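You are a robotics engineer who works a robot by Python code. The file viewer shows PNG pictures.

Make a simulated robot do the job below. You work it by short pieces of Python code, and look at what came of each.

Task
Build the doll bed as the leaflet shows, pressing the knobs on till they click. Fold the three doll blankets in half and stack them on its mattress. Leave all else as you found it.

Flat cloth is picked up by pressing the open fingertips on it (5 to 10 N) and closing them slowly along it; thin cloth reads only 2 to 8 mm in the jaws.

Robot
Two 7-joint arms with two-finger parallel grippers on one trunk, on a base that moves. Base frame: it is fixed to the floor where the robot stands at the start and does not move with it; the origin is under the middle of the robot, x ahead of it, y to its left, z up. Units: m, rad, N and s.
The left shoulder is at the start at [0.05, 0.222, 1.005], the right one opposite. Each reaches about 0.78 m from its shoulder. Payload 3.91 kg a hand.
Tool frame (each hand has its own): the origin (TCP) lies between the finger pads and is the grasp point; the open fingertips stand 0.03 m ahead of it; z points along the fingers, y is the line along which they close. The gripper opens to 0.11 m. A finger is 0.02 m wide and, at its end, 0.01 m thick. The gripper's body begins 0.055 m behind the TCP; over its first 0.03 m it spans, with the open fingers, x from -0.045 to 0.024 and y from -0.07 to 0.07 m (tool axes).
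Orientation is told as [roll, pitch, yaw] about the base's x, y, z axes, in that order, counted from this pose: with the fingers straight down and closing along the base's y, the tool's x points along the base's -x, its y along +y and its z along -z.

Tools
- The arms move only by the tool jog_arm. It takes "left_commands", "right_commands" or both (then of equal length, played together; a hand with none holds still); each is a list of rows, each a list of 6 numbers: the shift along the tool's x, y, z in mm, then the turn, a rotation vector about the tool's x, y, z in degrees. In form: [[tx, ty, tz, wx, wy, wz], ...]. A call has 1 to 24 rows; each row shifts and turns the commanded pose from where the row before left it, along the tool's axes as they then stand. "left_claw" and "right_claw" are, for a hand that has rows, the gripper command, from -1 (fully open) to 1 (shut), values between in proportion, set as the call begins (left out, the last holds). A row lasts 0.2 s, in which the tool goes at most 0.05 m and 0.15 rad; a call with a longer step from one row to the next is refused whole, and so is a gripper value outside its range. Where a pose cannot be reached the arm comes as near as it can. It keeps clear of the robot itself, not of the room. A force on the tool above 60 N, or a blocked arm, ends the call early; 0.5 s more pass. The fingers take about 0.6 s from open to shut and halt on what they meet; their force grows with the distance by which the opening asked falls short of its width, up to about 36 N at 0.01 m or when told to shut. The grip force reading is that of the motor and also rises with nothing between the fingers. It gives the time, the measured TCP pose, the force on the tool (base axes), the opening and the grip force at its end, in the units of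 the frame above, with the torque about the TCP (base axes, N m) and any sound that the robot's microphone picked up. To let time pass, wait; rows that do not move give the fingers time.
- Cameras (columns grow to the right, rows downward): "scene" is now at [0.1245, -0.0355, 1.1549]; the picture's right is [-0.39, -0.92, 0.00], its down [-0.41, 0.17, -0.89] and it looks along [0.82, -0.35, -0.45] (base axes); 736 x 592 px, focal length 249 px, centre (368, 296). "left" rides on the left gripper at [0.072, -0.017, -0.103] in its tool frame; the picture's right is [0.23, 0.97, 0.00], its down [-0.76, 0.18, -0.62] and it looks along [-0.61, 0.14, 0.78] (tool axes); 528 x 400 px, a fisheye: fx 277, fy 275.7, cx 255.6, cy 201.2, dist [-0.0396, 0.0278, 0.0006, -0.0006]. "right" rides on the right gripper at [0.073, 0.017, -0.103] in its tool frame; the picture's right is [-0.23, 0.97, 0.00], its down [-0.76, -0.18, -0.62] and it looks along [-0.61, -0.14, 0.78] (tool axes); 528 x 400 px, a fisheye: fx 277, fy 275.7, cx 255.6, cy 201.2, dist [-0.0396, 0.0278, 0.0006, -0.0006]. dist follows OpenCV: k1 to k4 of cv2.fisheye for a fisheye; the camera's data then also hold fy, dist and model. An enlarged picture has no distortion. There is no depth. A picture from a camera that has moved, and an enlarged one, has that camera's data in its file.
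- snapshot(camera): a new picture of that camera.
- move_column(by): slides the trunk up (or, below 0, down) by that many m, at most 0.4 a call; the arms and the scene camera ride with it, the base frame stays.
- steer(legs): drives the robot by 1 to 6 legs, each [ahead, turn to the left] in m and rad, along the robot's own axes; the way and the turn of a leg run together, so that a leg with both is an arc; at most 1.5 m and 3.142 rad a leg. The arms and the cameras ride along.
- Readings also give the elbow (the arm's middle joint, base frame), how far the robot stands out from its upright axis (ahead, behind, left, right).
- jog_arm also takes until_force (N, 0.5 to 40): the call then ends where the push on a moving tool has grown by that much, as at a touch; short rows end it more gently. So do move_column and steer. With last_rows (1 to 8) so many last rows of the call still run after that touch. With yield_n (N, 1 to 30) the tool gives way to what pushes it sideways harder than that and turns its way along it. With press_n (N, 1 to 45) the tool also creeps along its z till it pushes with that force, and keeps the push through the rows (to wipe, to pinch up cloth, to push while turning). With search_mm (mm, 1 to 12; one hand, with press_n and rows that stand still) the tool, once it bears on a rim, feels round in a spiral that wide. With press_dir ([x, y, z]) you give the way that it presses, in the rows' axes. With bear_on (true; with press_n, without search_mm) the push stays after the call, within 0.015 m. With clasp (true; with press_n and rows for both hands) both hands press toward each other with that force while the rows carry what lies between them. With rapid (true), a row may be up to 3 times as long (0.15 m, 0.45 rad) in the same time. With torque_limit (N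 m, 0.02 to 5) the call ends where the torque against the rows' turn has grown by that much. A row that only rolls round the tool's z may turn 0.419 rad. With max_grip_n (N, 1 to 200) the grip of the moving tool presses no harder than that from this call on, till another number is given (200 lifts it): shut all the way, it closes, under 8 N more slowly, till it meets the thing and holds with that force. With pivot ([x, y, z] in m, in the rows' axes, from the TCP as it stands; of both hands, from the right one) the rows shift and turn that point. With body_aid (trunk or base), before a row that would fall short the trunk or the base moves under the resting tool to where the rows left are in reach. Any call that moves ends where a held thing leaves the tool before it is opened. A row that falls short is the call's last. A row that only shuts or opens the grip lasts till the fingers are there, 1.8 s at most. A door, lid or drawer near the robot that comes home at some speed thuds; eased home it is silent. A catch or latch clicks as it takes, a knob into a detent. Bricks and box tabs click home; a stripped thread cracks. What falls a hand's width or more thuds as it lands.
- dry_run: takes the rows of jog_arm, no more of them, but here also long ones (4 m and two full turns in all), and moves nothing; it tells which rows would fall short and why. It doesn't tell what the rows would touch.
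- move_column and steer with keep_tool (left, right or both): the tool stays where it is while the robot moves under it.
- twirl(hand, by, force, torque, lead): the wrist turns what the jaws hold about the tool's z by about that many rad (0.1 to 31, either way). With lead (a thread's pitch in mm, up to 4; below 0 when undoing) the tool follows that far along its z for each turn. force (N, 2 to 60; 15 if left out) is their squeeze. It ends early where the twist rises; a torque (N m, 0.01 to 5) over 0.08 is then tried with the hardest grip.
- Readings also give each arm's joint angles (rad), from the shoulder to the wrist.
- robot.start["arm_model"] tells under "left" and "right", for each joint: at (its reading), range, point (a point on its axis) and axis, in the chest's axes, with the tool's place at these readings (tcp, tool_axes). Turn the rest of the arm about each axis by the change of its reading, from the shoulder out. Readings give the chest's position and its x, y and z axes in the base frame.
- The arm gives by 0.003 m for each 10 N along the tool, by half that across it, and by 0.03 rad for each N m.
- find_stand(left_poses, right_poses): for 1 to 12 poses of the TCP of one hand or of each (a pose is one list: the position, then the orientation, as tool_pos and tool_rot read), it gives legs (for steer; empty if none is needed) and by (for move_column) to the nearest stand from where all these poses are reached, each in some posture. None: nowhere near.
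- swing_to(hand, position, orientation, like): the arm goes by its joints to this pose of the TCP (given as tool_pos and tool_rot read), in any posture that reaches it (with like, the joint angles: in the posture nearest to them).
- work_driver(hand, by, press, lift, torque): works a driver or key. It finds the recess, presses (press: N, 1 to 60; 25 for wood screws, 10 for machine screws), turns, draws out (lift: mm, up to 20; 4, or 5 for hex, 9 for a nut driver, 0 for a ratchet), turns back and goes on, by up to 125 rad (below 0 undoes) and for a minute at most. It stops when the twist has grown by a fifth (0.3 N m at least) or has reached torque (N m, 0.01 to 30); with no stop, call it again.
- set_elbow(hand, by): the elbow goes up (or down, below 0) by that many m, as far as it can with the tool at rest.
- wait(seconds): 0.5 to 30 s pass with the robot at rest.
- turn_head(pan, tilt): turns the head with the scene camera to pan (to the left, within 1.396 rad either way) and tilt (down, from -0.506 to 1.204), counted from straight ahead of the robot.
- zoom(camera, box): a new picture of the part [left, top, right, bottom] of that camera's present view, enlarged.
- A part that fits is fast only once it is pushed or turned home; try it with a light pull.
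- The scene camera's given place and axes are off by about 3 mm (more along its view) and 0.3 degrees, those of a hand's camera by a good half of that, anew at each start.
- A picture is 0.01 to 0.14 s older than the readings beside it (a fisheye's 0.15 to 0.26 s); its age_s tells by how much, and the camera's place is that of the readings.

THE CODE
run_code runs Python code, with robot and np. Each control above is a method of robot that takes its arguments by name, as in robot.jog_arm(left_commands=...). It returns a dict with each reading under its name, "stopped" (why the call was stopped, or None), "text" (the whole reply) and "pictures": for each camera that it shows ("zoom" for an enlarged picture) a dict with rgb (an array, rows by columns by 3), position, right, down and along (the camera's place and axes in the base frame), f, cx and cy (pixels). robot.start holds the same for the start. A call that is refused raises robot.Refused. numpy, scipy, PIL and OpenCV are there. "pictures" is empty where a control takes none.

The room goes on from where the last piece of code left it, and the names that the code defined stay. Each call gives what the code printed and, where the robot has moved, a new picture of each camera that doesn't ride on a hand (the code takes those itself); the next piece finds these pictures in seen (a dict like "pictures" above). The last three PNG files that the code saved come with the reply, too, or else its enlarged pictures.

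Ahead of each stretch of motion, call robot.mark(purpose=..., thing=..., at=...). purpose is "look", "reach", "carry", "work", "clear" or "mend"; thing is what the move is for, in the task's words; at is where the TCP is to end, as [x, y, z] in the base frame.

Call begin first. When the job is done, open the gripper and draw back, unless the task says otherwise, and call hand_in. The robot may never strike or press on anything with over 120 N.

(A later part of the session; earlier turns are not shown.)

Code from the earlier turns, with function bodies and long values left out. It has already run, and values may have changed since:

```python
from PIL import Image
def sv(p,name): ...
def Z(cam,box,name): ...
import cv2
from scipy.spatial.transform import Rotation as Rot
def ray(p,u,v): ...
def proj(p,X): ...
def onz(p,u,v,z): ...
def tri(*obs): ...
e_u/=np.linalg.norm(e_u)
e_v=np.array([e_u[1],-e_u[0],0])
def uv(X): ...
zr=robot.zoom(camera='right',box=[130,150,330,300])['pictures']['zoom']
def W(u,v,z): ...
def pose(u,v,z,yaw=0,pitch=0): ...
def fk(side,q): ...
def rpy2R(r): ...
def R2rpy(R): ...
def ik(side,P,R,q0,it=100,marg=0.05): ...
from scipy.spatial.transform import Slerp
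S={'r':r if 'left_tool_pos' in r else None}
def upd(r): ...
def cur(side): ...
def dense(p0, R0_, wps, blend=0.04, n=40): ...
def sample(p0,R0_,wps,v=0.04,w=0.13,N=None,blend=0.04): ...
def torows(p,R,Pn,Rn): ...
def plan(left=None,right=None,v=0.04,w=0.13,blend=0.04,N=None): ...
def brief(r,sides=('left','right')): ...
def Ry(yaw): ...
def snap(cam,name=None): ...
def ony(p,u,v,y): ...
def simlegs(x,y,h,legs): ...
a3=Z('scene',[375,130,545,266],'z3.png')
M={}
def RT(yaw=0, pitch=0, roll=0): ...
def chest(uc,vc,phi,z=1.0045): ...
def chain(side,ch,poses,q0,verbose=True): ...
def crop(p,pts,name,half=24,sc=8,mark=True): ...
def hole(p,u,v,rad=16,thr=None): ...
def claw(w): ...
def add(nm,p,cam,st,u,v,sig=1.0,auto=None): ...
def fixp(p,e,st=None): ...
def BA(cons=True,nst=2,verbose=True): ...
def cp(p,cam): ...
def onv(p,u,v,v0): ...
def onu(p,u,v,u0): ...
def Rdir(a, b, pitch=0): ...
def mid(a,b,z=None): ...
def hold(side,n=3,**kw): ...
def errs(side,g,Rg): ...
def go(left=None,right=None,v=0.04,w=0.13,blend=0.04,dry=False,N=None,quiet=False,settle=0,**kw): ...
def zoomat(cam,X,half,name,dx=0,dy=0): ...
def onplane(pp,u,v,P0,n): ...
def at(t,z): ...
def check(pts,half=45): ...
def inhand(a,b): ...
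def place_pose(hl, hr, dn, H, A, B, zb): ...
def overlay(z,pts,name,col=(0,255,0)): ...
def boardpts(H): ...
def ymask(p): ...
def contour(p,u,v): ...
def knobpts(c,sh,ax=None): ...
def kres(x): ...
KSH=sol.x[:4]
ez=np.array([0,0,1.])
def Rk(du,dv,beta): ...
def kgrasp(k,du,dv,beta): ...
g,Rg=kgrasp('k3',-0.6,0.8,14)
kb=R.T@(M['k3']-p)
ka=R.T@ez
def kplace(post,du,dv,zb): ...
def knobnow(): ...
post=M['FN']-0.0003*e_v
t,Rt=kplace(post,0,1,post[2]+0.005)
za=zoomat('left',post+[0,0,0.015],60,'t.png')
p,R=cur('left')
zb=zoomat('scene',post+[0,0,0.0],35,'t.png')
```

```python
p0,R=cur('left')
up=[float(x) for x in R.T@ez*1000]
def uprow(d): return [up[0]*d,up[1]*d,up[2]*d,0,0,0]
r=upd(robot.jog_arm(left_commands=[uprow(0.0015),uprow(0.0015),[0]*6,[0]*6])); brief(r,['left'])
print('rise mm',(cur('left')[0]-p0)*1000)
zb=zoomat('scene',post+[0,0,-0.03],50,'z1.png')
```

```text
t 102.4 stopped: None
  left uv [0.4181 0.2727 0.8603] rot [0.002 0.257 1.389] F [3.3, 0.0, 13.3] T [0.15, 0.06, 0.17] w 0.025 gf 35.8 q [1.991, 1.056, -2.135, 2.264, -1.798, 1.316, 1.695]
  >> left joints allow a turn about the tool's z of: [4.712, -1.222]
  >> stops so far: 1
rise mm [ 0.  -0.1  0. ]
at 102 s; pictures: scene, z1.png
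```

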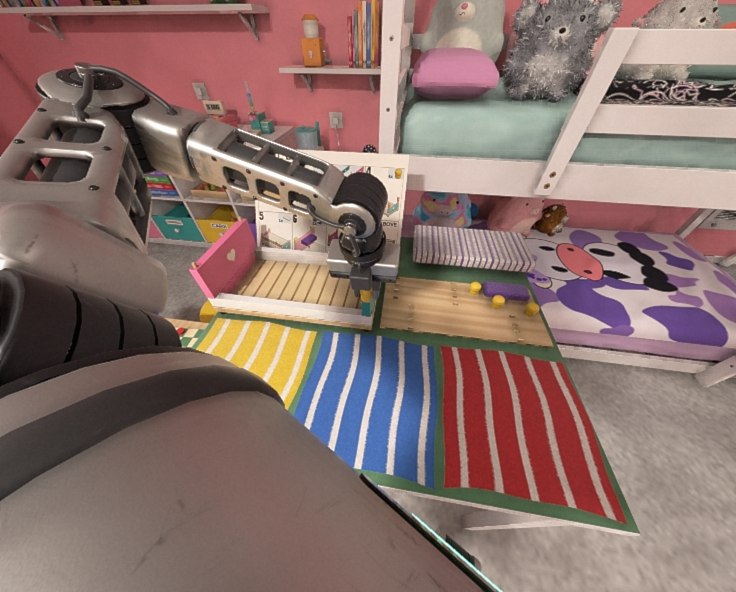

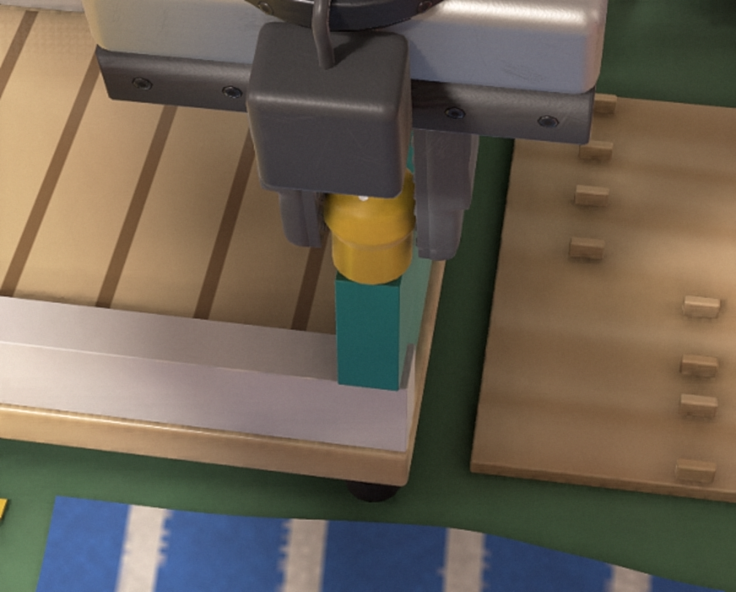

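```python
zb0=zb
r=upd(robot.jog_arm(left_commands=[uprow(0.004),uprow(0.003),[0]*6,[0]*6])); brief(r,['left'])
print('rise mm',(cur('left')[0]-p0)*1000)
zb=zoomat('scene',post+[0,0,-0.03],50,'z1.png')
def flow(a,b,pts):
    ga=cv2.cvtColor(a['rgb'],cv2.COLOR_RGB2GRAY); gb=cv2.cvtColor(b['rgb'],cv2.COLOR_RGB2GRAY)
    P=np.float32(pts).reshape(-1,1,2); Q,st,_=cv2.calcOpticalFlowPyrLK(ga,gb,P,None,winSize=(25,25)); return (Q-P)[:,0]
print(flow(zb0,zb,[(372,280),(339,384),(404,483),(474,470),(700,307)]))
```

```text
t 103.3 stopped: None
  left uv [0.4182 0.2728 0.8604] rot [0.002 0.251 1.389] F [-0.1, 0.6, -3.6] T [0.09, 0.18, 0.19] w 0.025 gf 36.0 q [1.991, 1.058, -2.131, 2.264, -1.791, 1.318, 1.691]
  >> left joints allow a turn about the tool's z of: [4.712, -1.222]
  >> stops so far: 1
rise mm [ 0.1 -0.2  0.1]
[[-1.0508 -0.2155]
 [-0.9824  0.1228]
 [-0.5294  0.0051]
 [-0.546  -0.2346]
 [ 4.1749 -0.0338]]
at 103 s; pictures: scene, z1.png
```

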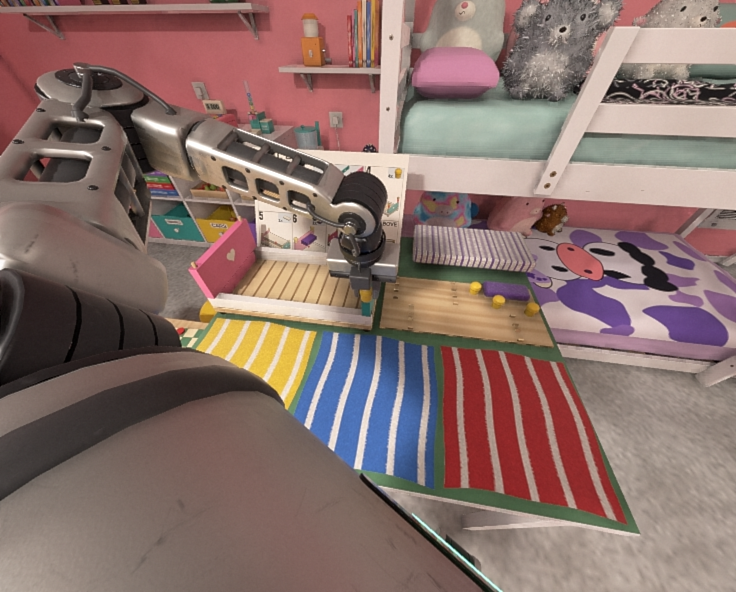

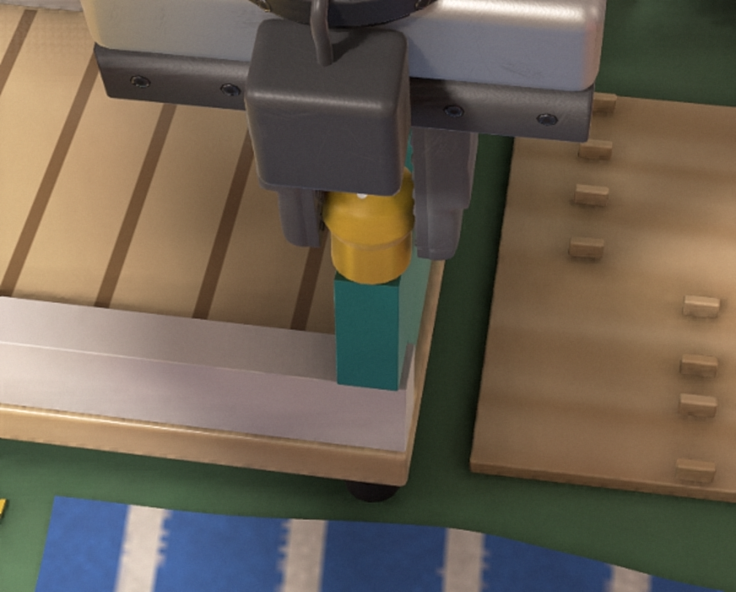

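```python
def release_and_reach(k,du,dv,beta,name,prev,zc=0.9):
    global g,Rg
    p,R=cur('left')
    g,Rg=kgrasp(k,du,dv,beta)
    up_=p+[0,0,0.045]
    wp=[(up_,R,0.02),(at(g,max(0.86,zc-0.03)),Rg,0.06),(g+[0,0,0.028],Rg)]
    d=go(left=wp+[(g,Rg)],dry=True)
    assert 'every row is in reach' in d['text']
    robot.mark(purpose='clear',thing=prev,at=list(up_))
    upd(robot.jog_arm(left_commands=[[0]*6]*2,left_claw=claw(0.038)))
    robot.mark(purpose='reach',thing=name,at=list(g))
    r=go(left=wp,settle=2); errs('left',g,Rg)
    za=zoomat('left',M[k]+[0,0,0.02],80,'t.png'); overlay(za,knobpts(M[k],KSH)[::2],'z1.png')
release_and_reach('k2',0,1,24,'second knob','first knob')
zb=zoomat('scene',W(0.42,0.36,0.82),60,'t.png'); overlay(zb,[M['FN'],M['FF']],'z2.png')
```

```text
13 rows; every row is in reach
t 107.3 stopped: None
  left uv [0.1095 0.3817 0.7903] rot [0.005 0.415 1.381] F [-0.3, -0.8, 0.1] T [0.21, 0.02, 0.11] w 0.0379 gf 0.0 q [1.545, -0.079, -2.002, 0.791, -1.714, 1.166, 1.456]
  >> left joints allow a turn about the tool's z of: [4.363, -1.571]
  >> stops so far: 1
  err mm (u,v,z) [-0.4719 -1.0337 27.6712] rot mrad [ 3.8772 -4.5732 -1.2145]
at 107 s; pictures: scene, z1.png, t.png, z2.png
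```

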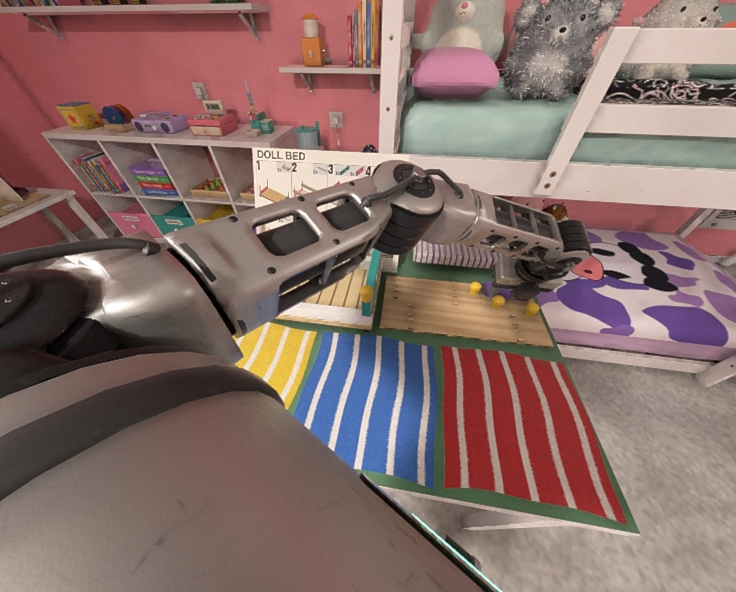

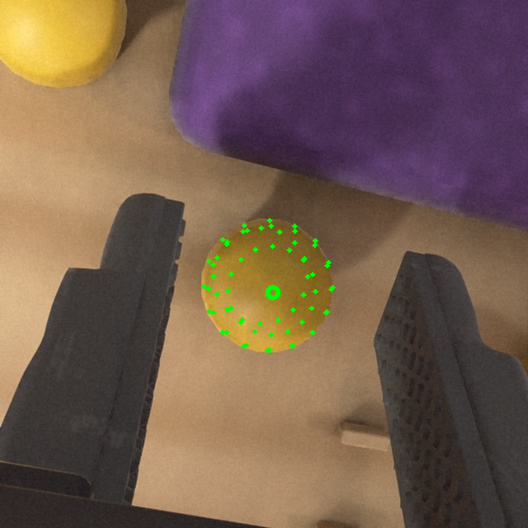

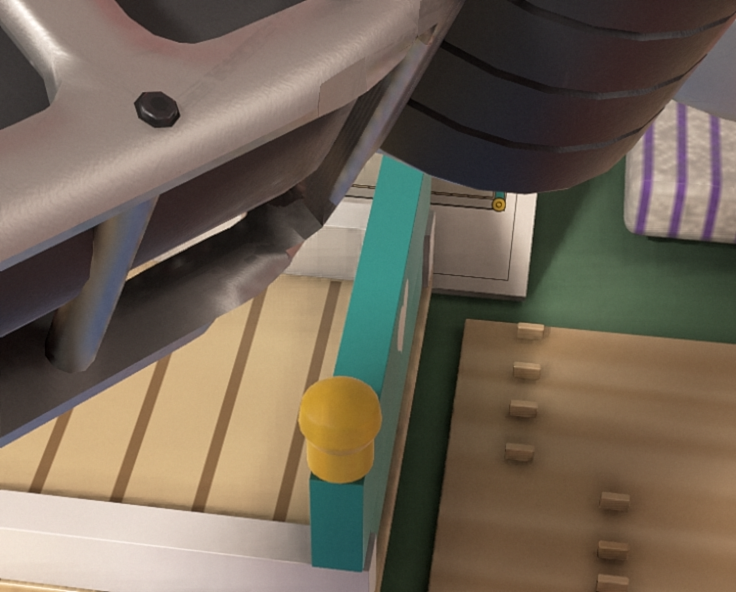

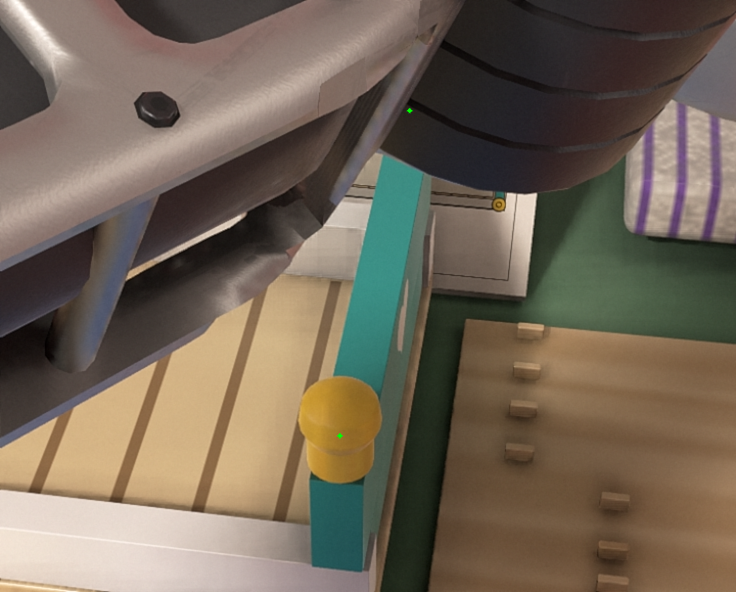

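```python
def grip_and_carry(k,postn,du,dv,name,via,dx=-0.0002):
    global kb,ka,t,Rt,post
    r=go(left=[(g,Rg)],v=0.02,quiet=True)
    r=hold('left',4,left_claw=1.0); errs('left',g,Rg)
    assert 0.022<r['left_grip_width']<0.028
    p,R=cur('left'); kb=R.T@(M[k]-p); ka=R.T@ez; print('knob base in tool',kb*1000,ka); kb[0]+=dx
    post=M[postn]-0.0003*e_v
    t,Rt=kplace(post,du,dv,post[2]+0.005)
    wp=[(p+[0,0,0.06],R,0.03)]+via(t,Rt,R)+[(t,Rt)]
    d=go(left=wp,dry=True); assert 'every row is in reach' in d['text']
    robot.mark(purpose='carry',thing=name,at=list(t-[0,0,0.016]))
    r=go(left=wp,settle=3); errs('left',t,Rt)
    za=zoomat('left',post+[0,0,0.015],60,'t.png'); overlay(za,list(knobnow()[::2])+[M[postn]],'z1.png')
    zb=zoomat('scene',post+[0,0,0.01],35,'t.png'); overlay(zb,list(knobnow()[:32:2])+[M[postn]],'z2.png')
grip_and_carry('k2','FF',0,1,'second knob',lambda t,Rt,R:[(t+[0,0,0.03]-0.05*e_u,Rt,0.04)])
```

```text
t 109.4 stopped: None
  left uv [0.1098 0.3827 0.7626] rot [-0.007  0.421  1.374] F [0.6, -0.6, -0.1] T [0.19, 0.08, 0.11] w 0.0247 gf 35.8 q [1.48, -0.115, -2.023, 0.712, -1.733, 1.131, 1.438]
  >> left joints allow a turn about the tool's z of: [4.363, -1.571]
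  >> stops so far: 1
  err mm (u,v,z) [-0.1653  0.0275 -0.0288] rot mrad [-2.1407  6.3852 -3.3357]
knob base in tool [-9.0411  0.0511 36.9796] [ 0.4087 -0.0064 -0.9127]
12 rows; every row is in reach
t 112.5 stopped: None
  left uv [0.4199 0.457  0.8749] rot [0.005 0.424 1.377] F [0.3, -2.2, 1.1] T [0.47, 0.03, 0.23] w 0.0247 gf 36.1 q [1.923, 0.927, -2.122, 1.646, -1.791, 1.126, 1.251]
  >> left joints allow a turn about the tool's z of: [4.189, -1.745]
  >> stops so far: 1
  err mm (u,v,z) [ 1.1432 -0.4728 -0.9844] rot mrad [-2.9836 -4.5651 -5.2399]
at 113 s; pictures: scene, z1.png, t.png, z2.png
```

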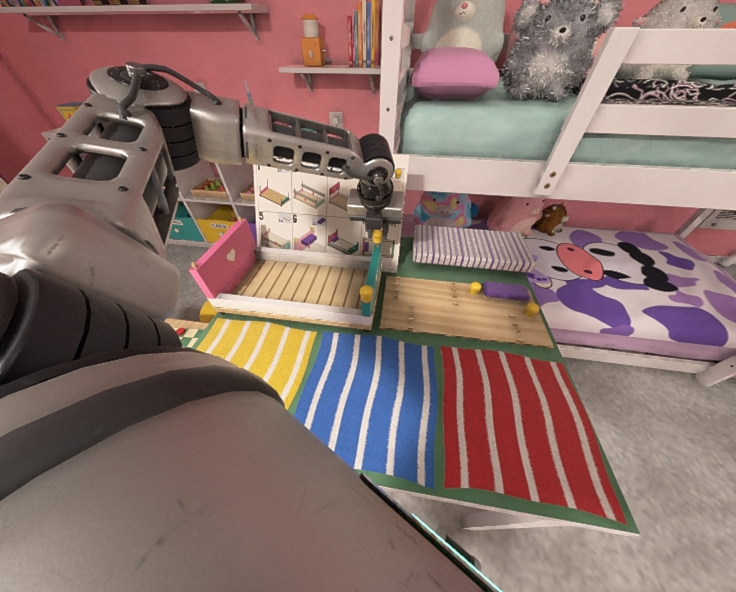

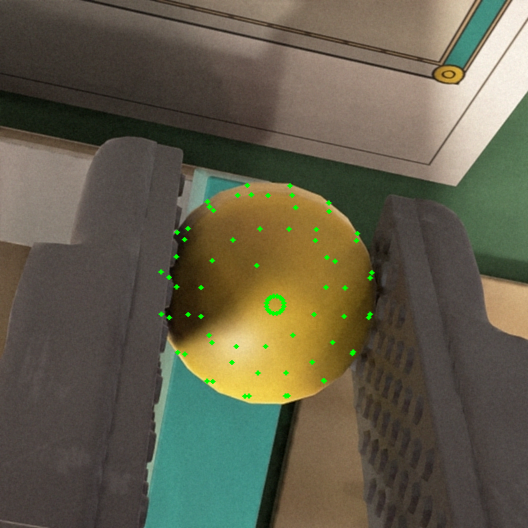

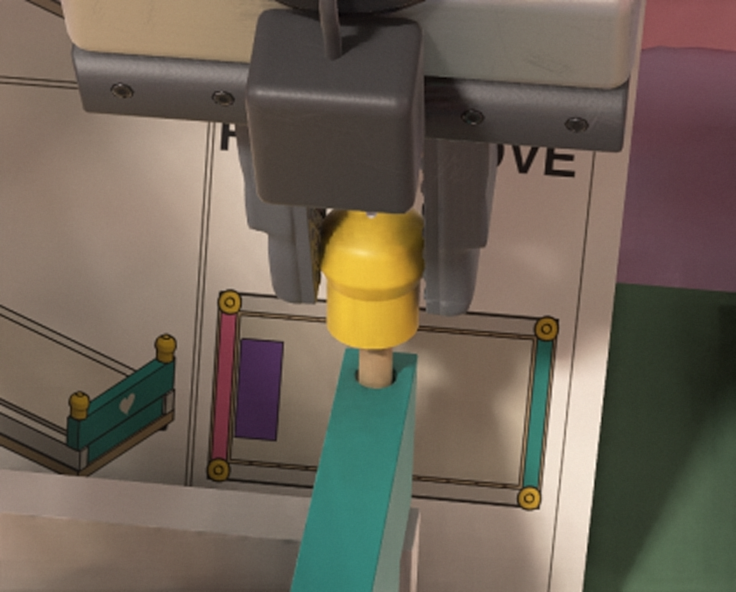

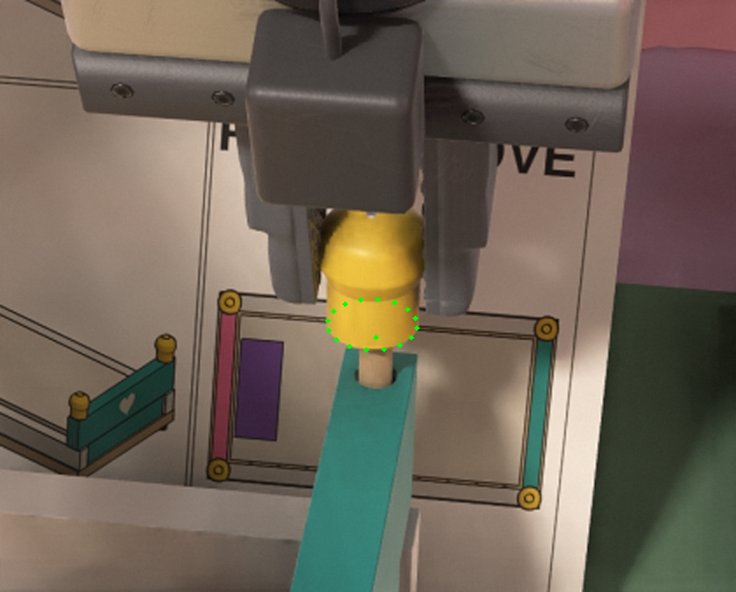

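```python
def seat(name):
    robot.mark(purpose='work',thing=name,at=list(t-[0,0,0.016]))
    r=go(left=[(t-[0,0,0.002],Rt,0.001),(t-[0,0,0.020],Rt)],v=0.004,until_force=8,quiet=True); errs('left',t,Rt)
    p,R=cur('left'); zb_=(p+R@kb)[2]; print('knob base below tip mm',(post[2]-zb_)*1000, [l for l in r['text'].split('\n') if 'heard' in l])
    if post[2]-zb_<0.007: print('NOT ON POST'); return False
    r=hold('left',5,press_n=22,press_dir=[float(x) for x in R.T@(-ez)])
    p0,R=cur('left'); print('knob base below tip mm',(post[2]-(p0+R@kb)[2])*1000)
    if 'heard' not in r['text']: print('NO SNAP'); return False
    u_=R.T@ez*1000; row=lambda d:[float(u_[0]*d),float(u_[1]*d),float(u_[2]*d),0,0,0]
    r=upd(robot.jog_arm(left_commands=[row(0.004),row(0.0035),row(0.002),[0]*6,[0]*6])); brief(r,['left'])
    print('rise mm',(cur('left')[0]-p0)*1000)
    return True
ok=seat('second knob')
zb=zoomat('scene',post+[0,0,-0.01],40,'z1.png')
```

```text
err mm (u,v,z) [ -0.1557   0.1852 -14.5844] rot mrad [ 2.0091 -0.0018  1.8103]
knob base below tip mm 9.597760779367581 []
t 115.8 stopped: None
  left uv [0.4185 0.4571 0.86  ] rot [0.    0.431 1.384] F [5.8, 1.8, 21.8] T [0.12, -0.18, 0.15] w 0.0247 gf 35.8 q [1.88, 0.913, -2.122, 1.634, -1.827, 1.103, 1.283]
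  >> left joints allow a turn about the tool's z of: [4.189, -1.745]
  >> heard: snap
  >> stops so far: 1
knob base below tip mm 10.81581949952315
t 116.9 stopped: None
  left uv [0.4186 0.4574 0.86  ] rot [0.002 0.421 1.384] F [1.0, 1.8, 4.0] T [0.1, -0.11, 0.18] w 0.0247 gf 35.4 q [1.881, 0.916, -2.115, 1.634, -1.813, 1.11, 1.272]
  >> left joints allow a turn about the tool's z of: [4.189, -1.745]
  >> stops so far: 1
rise mm [ 0.  -0.3  0. ]
at 117 s; pictures: scene, z1.png
```

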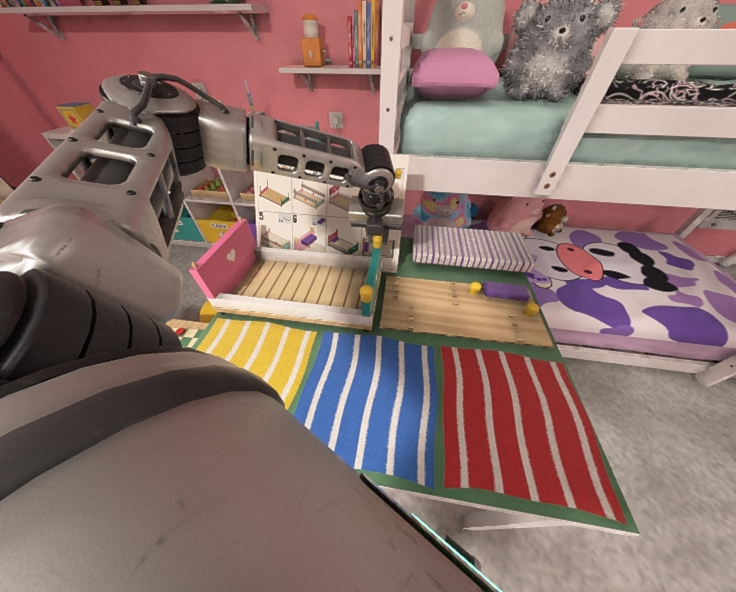

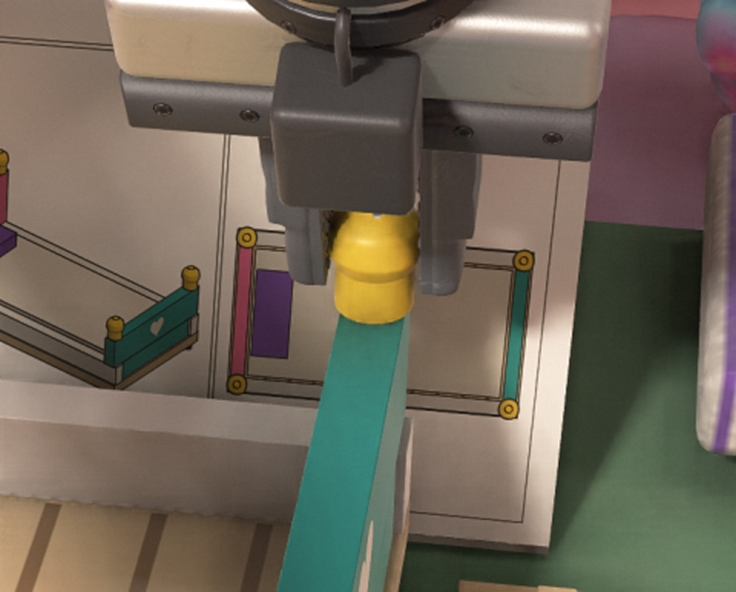

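```python
def pull():
    p0,R=cur('left'); u_=R.T@ez*1000; row=lambda d:[float(u_[0]*d),float(u_[1]*d),float(u_[2]*d),0,0,0]
    d=(S['r']['left_wrist_force'][2]+3.0)/2200
    r=upd(robot.jog_arm(left_commands=[row(d),[0]*6,[0]*6])); rise=(cur('left')[0]-p0)[2]*1000
    print('pull F',r['left_wrist_force'],'rise mm',rise,[l for l in r['text'].split('\n') if 'heard' in l]); return r['left_wrist_force'][2],rise
f,rise=pull()
assert rise<1
release_and_reach('k1',-0.6,0.8,33,'third knob','second knob')
zb=zoomat('scene',W(0.42,0.36,0.82),60,'t.png'); overlay(zb,[M['FN'],M['FF']],'z2.png')
```

```text
pull F [-0.2, 1.9, -1.9] rise mm 0.09999999999998899 []
15 rows; every row is in reach
t 121.9 stopped: None
  left uv [0.0416 0.3692 0.7881] rot [-0.007  0.576  0.735] F [0.2, -0.4, 0.1] T [0.14, -0.04, 0.07] w 0.0377 gf 0.1 q [1.501, -0.099, -1.977, 0.812, -1.841, 0.848, 0.976]
  >> left joints allow a turn about the tool's z of: [4.014, -2.094]
  >> stops so far: 1
  err mm (u,v,z) [-0.0326  0.6756 26.3384] rot mrad [-3.5594  4.6687  2.124 ]
at 122 s; pictures: scene, z1.png, t.png, z2.png
```

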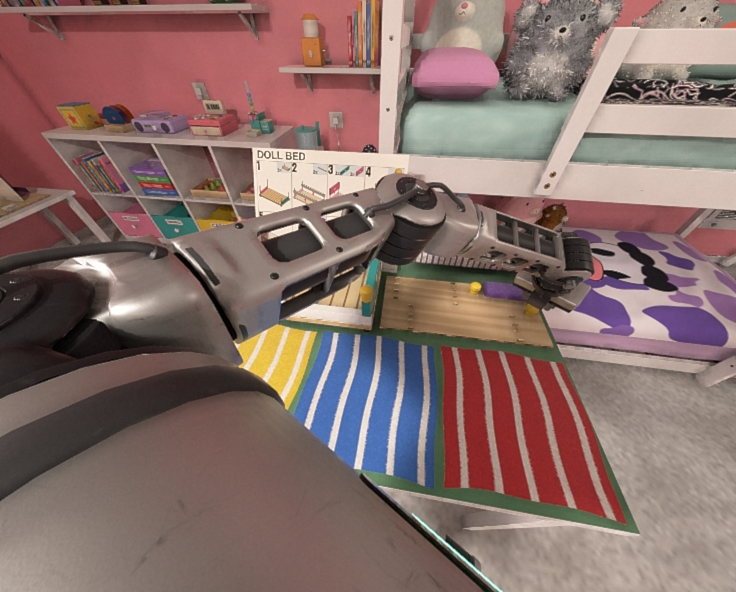

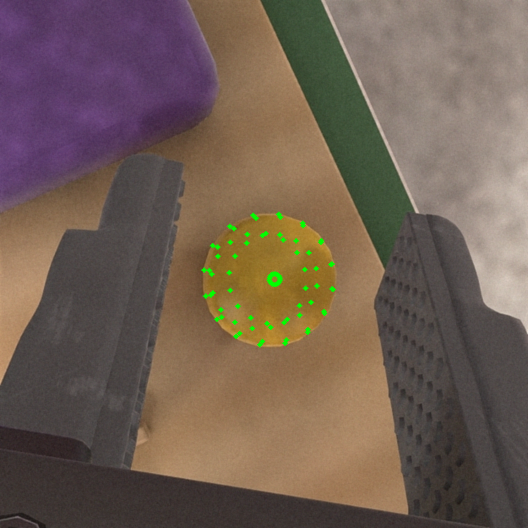

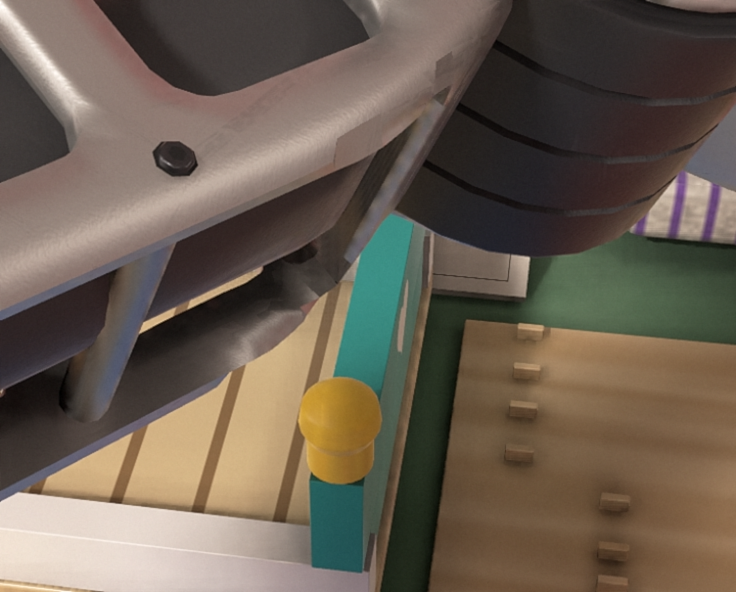

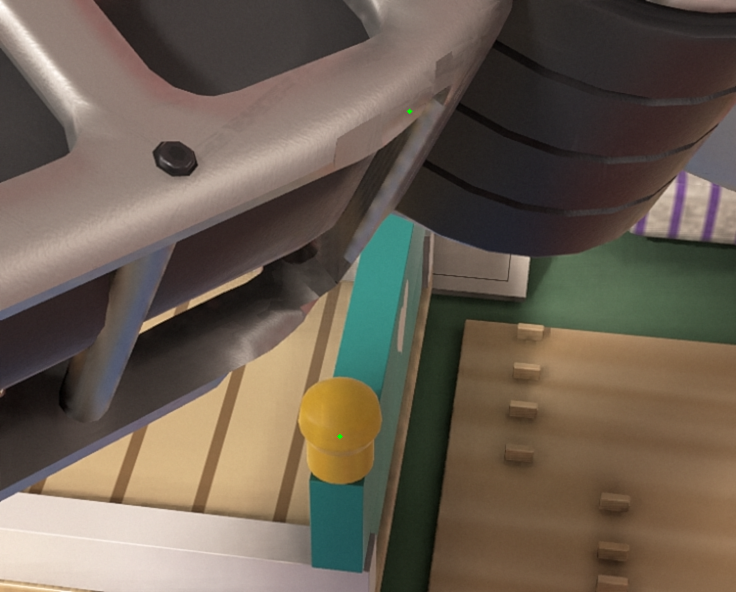

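```python
grip_and_carry('k1','HF',0.2,1,'third knob',lambda t,Rt,R:[(W(0.22,0.385,0.935),Slerp([0,1],Rot.from_matrix([R,Rt]))(0.35).as_matrix(),0.09),(t+[0,0,0.03]-0.04*e_u,Rt,0.04)])
```

```text
t 124.1 stopped: None
  left uv [0.0414 0.3685 0.7614] rot [0.    0.576 0.738] F [-0.2, -0.3, 0.4] T [0.19, -0.12, 0.1] w 0.0245 gf 35.6 q [1.442, -0.122, -1.99, 0.749, -1.857, 0.805, 0.967]
  >> left joints allow a turn about the tool's z of: [4.014, -2.094]
  >> stops so far: 1
  err mm (u,v,z) [-0.1652 -0.0117 -0.3616] rot mrad [-0.0331 -0.0248  1.3114]
knob base in tool [-11.8617  -0.1269  35.5145] [ 0.5447  0.     -0.8386]
23 rows; every row is in reach
t 129.6 stopped: None
  left uv [0.7736 0.4539 0.9143] rot [-0.003  0.578  1.574] F [0.2, -1.4, -0.6] T [0.28, -0.08, 0.22] w 0.0245 gf 36.6 q [2.229, 1.791, -2.058, 1.595, -1.984, 1.227, 0.522]
  >> left joints allow a turn about the tool's z of: [3.491, -2.443]
  >> stops so far: 1
  err mm (u,v,z) [ 0.2953 -0.1255 -0.7945] rot mrad [-1.4732  2.8551 -1.9487]
at 130 s; pictures: scene, z1.png, t.png, z2.png
```

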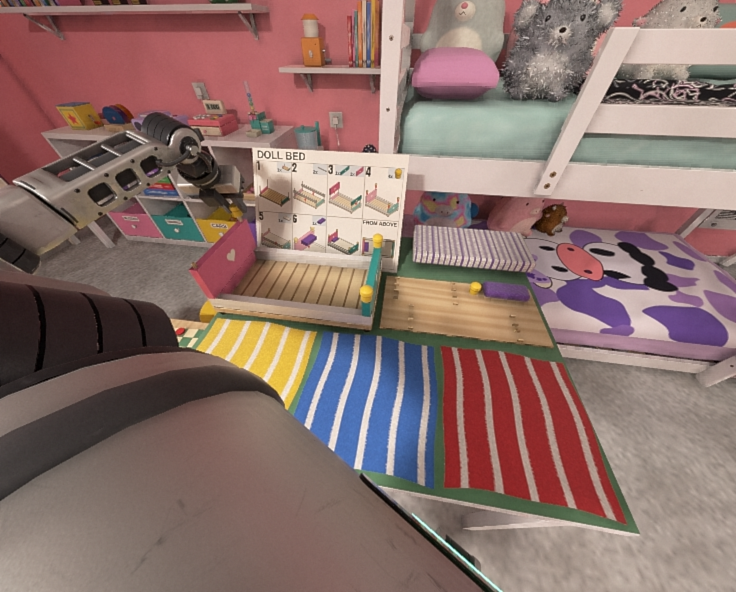

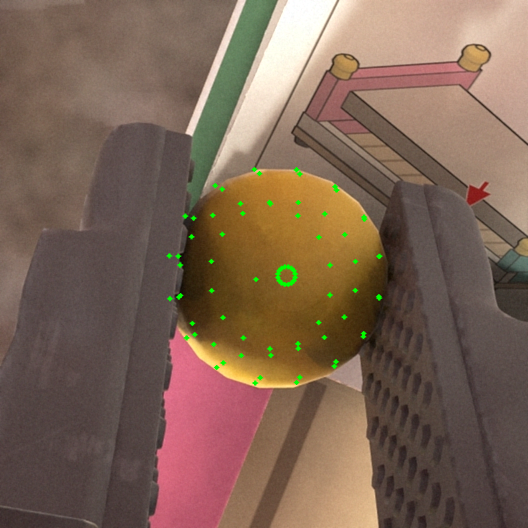

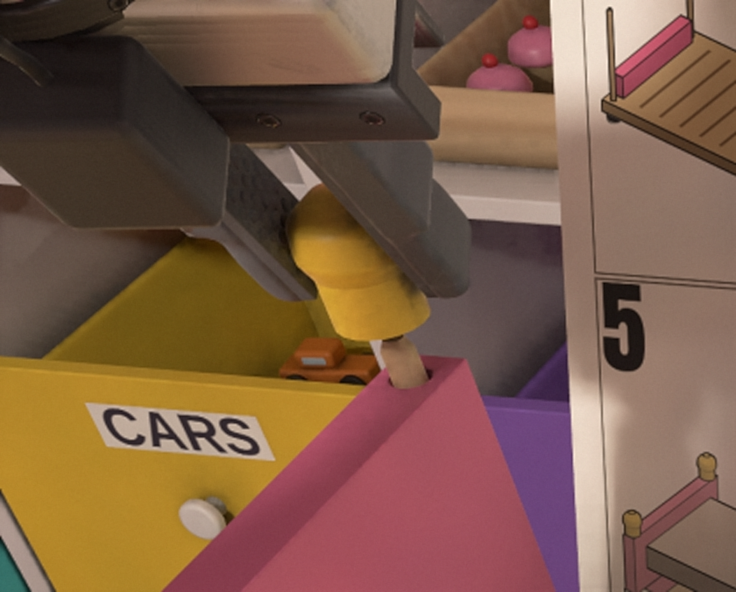

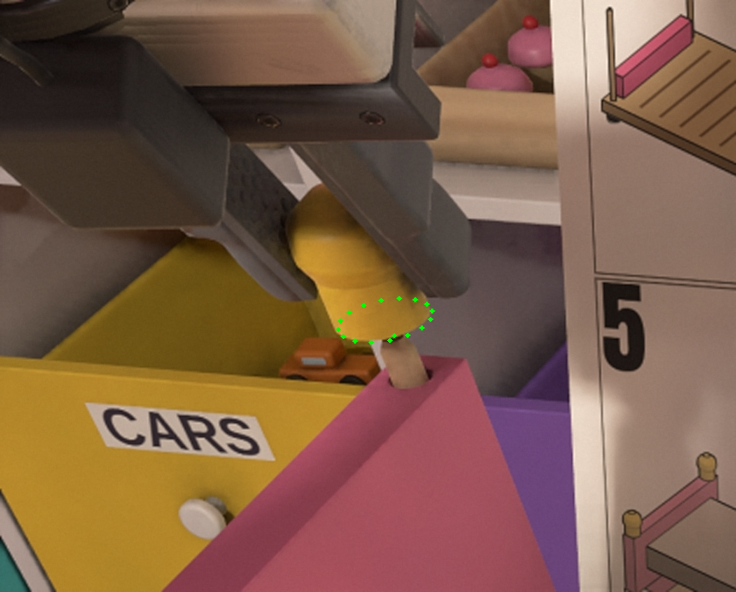

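```python
def seat(name):
    robot.mark(purpose='work',thing=name,at=list(t-[0,0,0.016]))
    r=go(left=[(t-[0,0,0.002],Rt,0.001),(t-[0,0,0.020],Rt)],v=0.004,until_force=8,quiet=True); errs('left',t,Rt)
    p,R=cur('left'); zb_=(p+R@kb)[2]; print('knob base below tip mm',(post[2]-zb_)*1000, [l for l in r['text'].split('\n') if 'heard' in l])
    if post[2]-zb_<0.007: print('NOT ON POST'); return False
    r=hold('left',5,press_n=22,press_dir=[float(x) for x in R.T@(-ez)])
    p0,R=cur('left'); print('knob base below tip mm',(post[2]-(p0+R@kb)[2])*1000)
    if 'heard' not in r['text']: print('NO SNAP'); return False
    u_=R.T@ez*1000; row=lambda d:[float(u_[0]*d),float(u_[1]*d),float(u_[2]*d),0,0,0]
    r=upd(robot.jog_arm(left_commands=[row(0.005),row(0.004),row(0.003),[0]*6,[0]*6])); brief(r,['left'])
    print('rise mm',(cur('left')[0]-p0)*1000)
    return True
t=t-0.0004*e_u
ok=seat('third knob')
zb=zoomat('scene',post+[0,0,-0.01],40,'z1.png')
```

```text
err mm (u,v,z) [ -0.2487   0.2603 -14.8945] rot mrad [ 4.5729 -2.6289 -0.6704]
knob base below tip mm 9.940357636393337 []
t 132.8 stopped: None
  left uv [0.7727 0.4537 0.8987] rot [-0.002  0.592  1.578] F [5.6, 2.5, 21.2] T [0.1, -0.18, 0.26] w 0.0245 gf 35.5 q [2.227, 1.799, -2.11, 1.599, -2.002, 1.166, 0.545]
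  >> left joints allow a turn about the tool's z of: [3.491, -2.443]
  >> heard: snap
  >> stops so far: 1
knob base below tip mm 11.241948020553782
t 133.9 stopped: None
  left uv [0.7728 0.4539 0.8988] rot [0.004 0.578 1.581] F [1.8, -0.5, 2.5] T [0.05, -0.18, 0.29] w 0.0245 gf 36.1 q [2.222, 1.798, -2.094, 1.597, -1.99, 1.18, 0.541]
  >> left joints allow a turn about the tool's z of: [3.491, -2.443]
  >> stops so far: 1
rise mm [ 0.1 -0.2  0.1]
at 134 s; pictures: scene, z1.png
```

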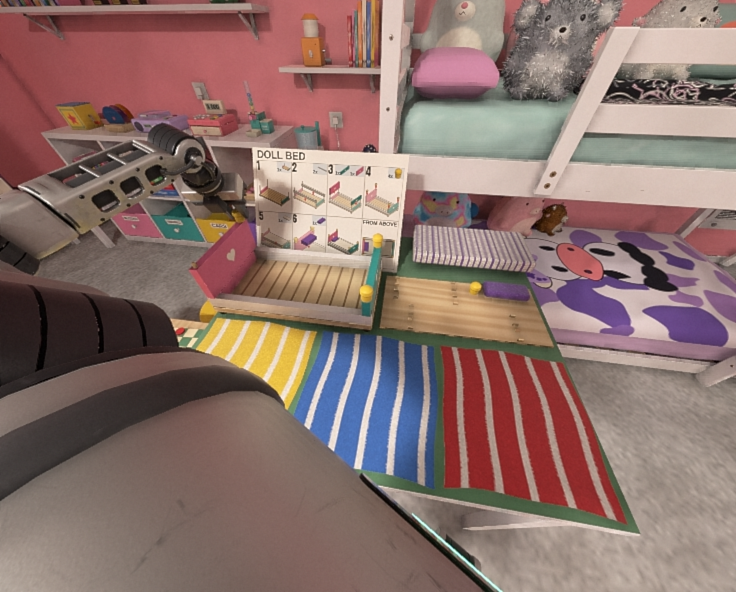

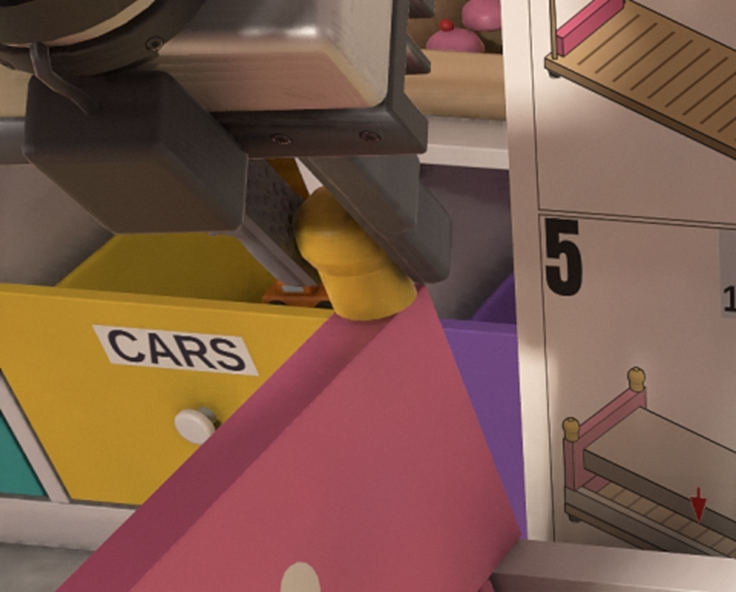

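```python
def pull():
    p0,R=cur('left'); u_=R.T@ez*1000; row=lambda d:[float(u_[0]*d),float(u_[1]*d),float(u_[2]*d),0,0,0]
    d=(S['r']['left_wrist_force'][2]+3.0)/1800
    r=upd(robot.jog_arm(left_commands=[row(d),[0]*6,[0]*6])); rise=(cur('left')[0]-p0)[2]*1000
    print('pull F',r['left_wrist_force'],'rise mm',rise,[l for l in r['text'].split('\n') if 'heard' in l]); return r['left_wrist_force'][2],rise
f,rise=pull()
assert rise<1
release_and_reach('k4',-1,0.05,22,'fourth knob','third knob',zc=0.92)
```

```text
pull F [-1.0, 2.4, -3.3] rise mm 0.09999999999998899 []
22 rows; every row is in reach
t 140.5 stopped: None
  left uv [0.1648 0.4322 0.7918] rot [ 0.     0.382 -0.141] F [-0.9, 1.1, 0.4] T [-0.03, -0.09, 0.11] w 0.0384 gf 0.0 q [1.489, 0.237, -1.84, 0.74, -1.173, 1.002, -0.653]
  >> left joints allow a turn about the tool's z of: [2.269, -3.84]
  >> stops so far: 1
  err mm (u,v,z) [-0.3316  1.1716 29.0833] rot mrad [ 0.0982  1.97   -0.3517]
at 141 s; pictures: scene, t.png, z1.png
```

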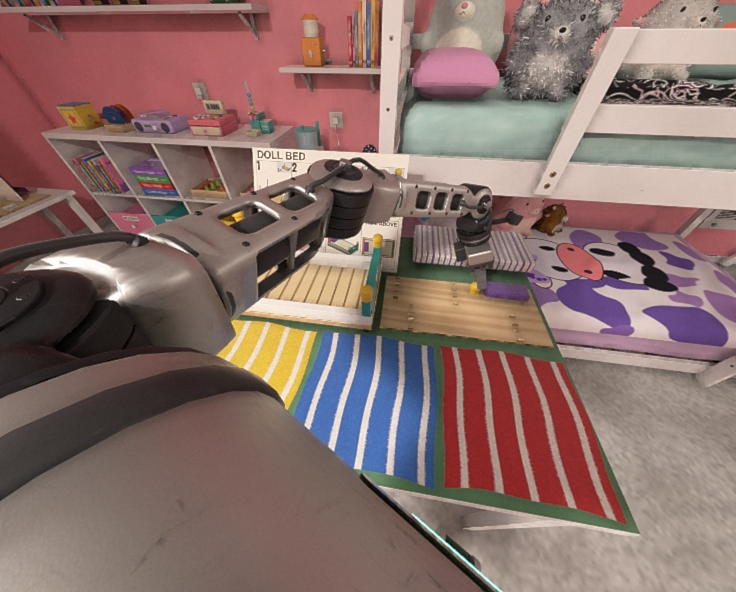

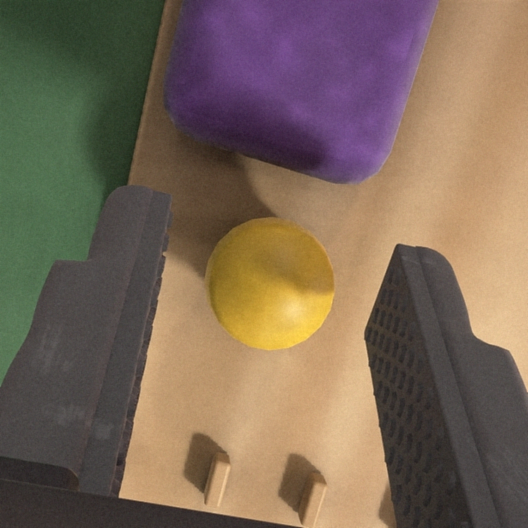

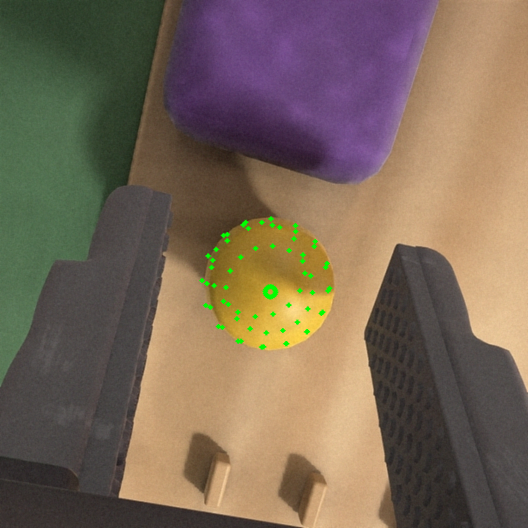

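```python
lm1=cp(snap('left'),'left')
lm2=cp(Z('left',[0,60,200,260],'m1.png'),'left')
grip_and_carry('k4','HN',0,1,'fourth knob',lambda t,Rt,R:[(W(0.27,0.39,0.935),Slerp([0,1],Rot.from_matrix([R,Rt]))(0.3).as_matrix(),0.08),(t+[0,0,0.03]-0.04*e_u,Rt,0.04)])
sv(lm1,'m2.png'); sv(lm2,'m1.png'); Image.open('z2.png').save('z3.png')
```

```text
t 142.6 stopped: None
  left uv [0.166  0.4316 0.763 ] rot [ 0.     0.382 -0.141] F [-0.2, -1.2, -0.7] T [0.26, 0.0, -0.02] w 0.025 gf 36.3 q [1.431, 0.215, -1.836, 0.686, -1.176, 0.969, -0.691]
  >> left joints allow a turn about the tool's z of: [2.269, -3.84]
  >> stops so far: 1
  err mm (u,v,z) [0.888  0.6307 0.2833] rot mrad [ 0.0982  1.97   -0.3517]
knob base in tool [-7.4796  0.6717 37.7798] [ 0.3728  0.     -0.9279]
21 rows; every row is in reach
t 147.5 stopped: None
  left uv [0.7745 0.2656 0.9145] rot [0.002 0.38  1.386] F [0.6, -1.4, 0.3] T [0.4, 0.07, 0.13] w 0.025 gf 36.5 q [2.093, 2.295, -1.66, 2.103, -1.817, 1.637, 0.243]
  >> left joints allow a turn about the tool's z of: [3.316, -2.793]
  >> stops so far: 1
  err mm (u,v,z) [-0.0686 -2.2608 -2.1365] rot mrad [ 1.9946 -1.8624  5.0666]
at 148 s; pictures: scene, m2.png, m1.png, z3.png
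```

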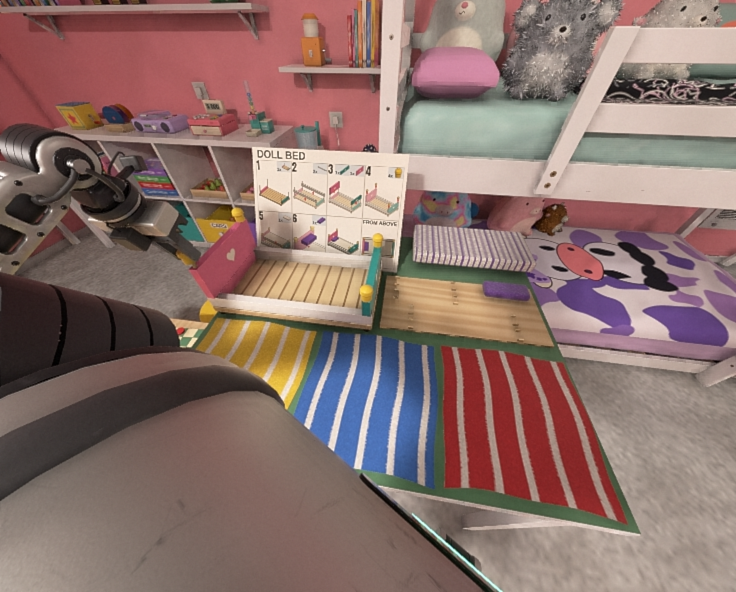

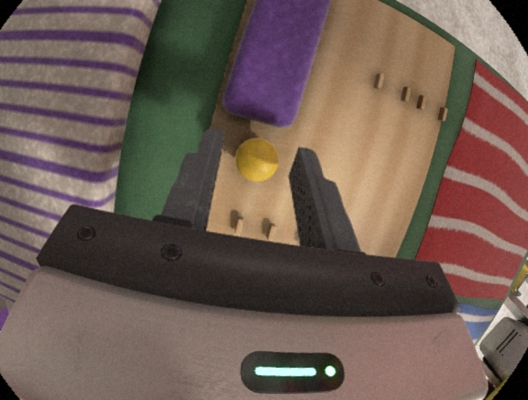

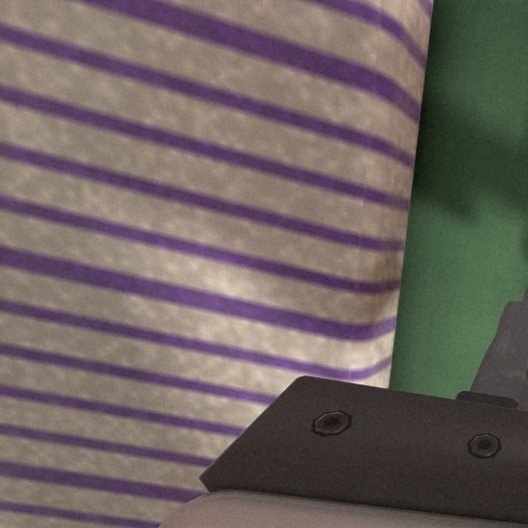

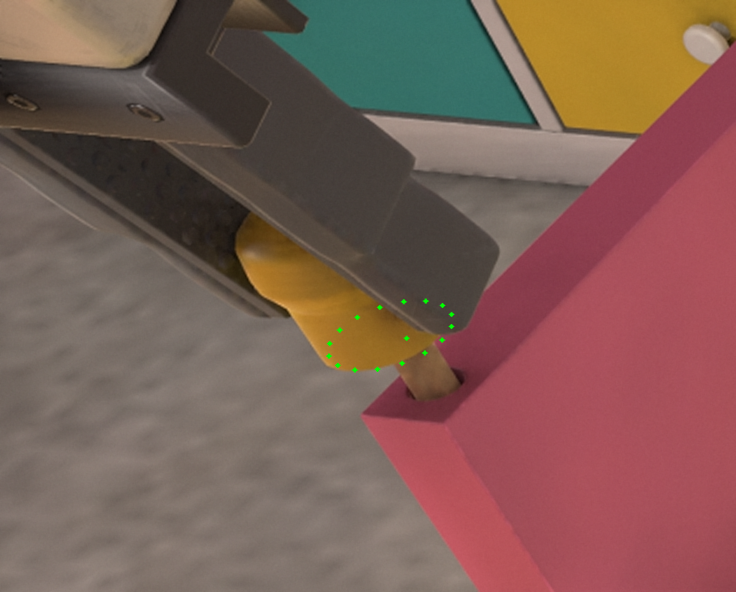

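```python
t=t-0.0003*e_u
ok=seat('fourth knob')
if ok and S['r']['left_wrist_force'][2]>-1.5: pull()
zb=zoomat('scene',post+[0,0,-0.01],40,'z1.png')
```

```text
err mm (u,v,z) [ -0.5146   0.7348 -15.3365] rot mrad [-2.0048  1.8499 -4.4423]
knob base below tip mm 10.323701413796794 []
t 150.8 stopped: None
  left uv [0.774  0.2682 0.8998] rot [-0.007  0.401  1.374] F [2.7, 0.2, 21.8] T [0.27, 0.05, 0.12] w 0.025 gf 35.9 q [2.073, 2.316, -1.71, 2.107, -1.848, 1.557, 0.229]
  >> left joints allow a turn about the tool's z of: [3.316, -2.967]
  >> heard: snap
  >> stops so far: 1
knob base below tip mm 11.700966759150887
t 151.9 stopped: None
  left uv [0.7741 0.2686 0.9   ] rot [0.    0.382 1.377] F [2.2, -0.1, -5.4] T [0.32, -0.12, 0.23] w 0.025 gf 35.4 q [2.063, 2.304, -1.7, 2.101, -1.833, 1.571, 0.236]
  >> left joints allow a turn about the tool's z of: [3.142, -2.967]
  >> stops so far: 1
rise mm [ 0.  -0.4  0.2]
at 152 s; pictures: scene, z1.png
```

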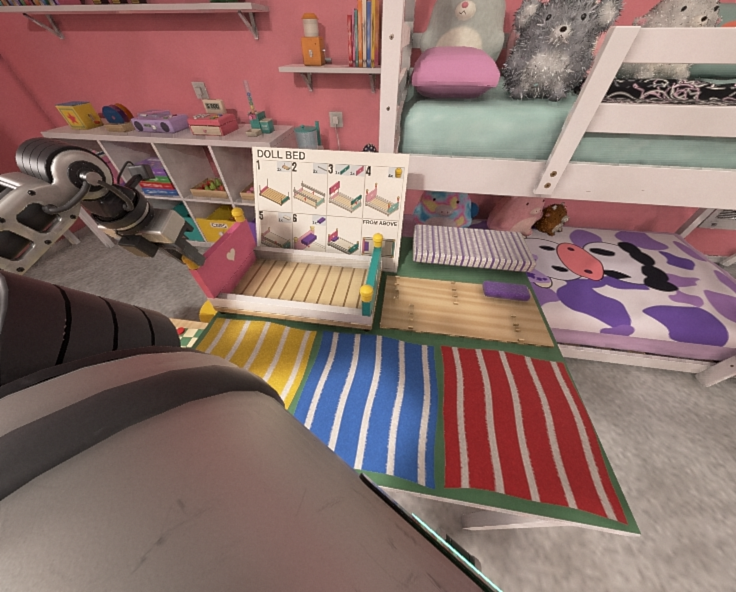

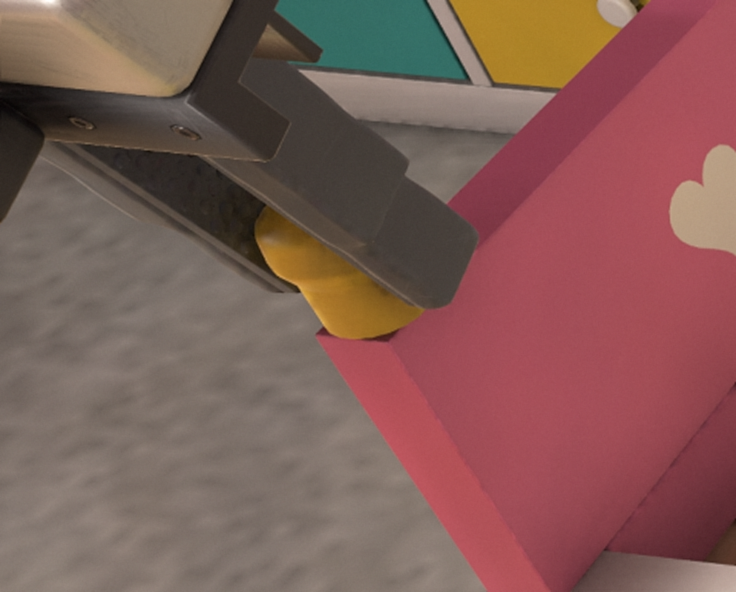

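```python
m1=cp(Z('scene',[400,205,545,321],'z1.png'),'scene')
sv(a3,'t.png')
im=np.clip((a3['rgb'].astype(float)/255)**0.55*255,0,255).astype(np.uint8)
Image.fromarray(cv2.resize(im[200:320,340:640],None,fx=4,fy=4,interpolation=cv2.INTER_CUBIC)).save('z2.png')
im=np.clip((zr['rgb'].astype(float)/255)**0.55*255,0,255).astype(np.uint8)
Image.fromarray(cv2.resize(im[150:350,50:350],None,fx=3,fy=3,interpolation=cv2.INTER_CUBIC)).save('z3.png')
```

```text
at 152 s; pictures: t.png, z2.png, z3.png
```

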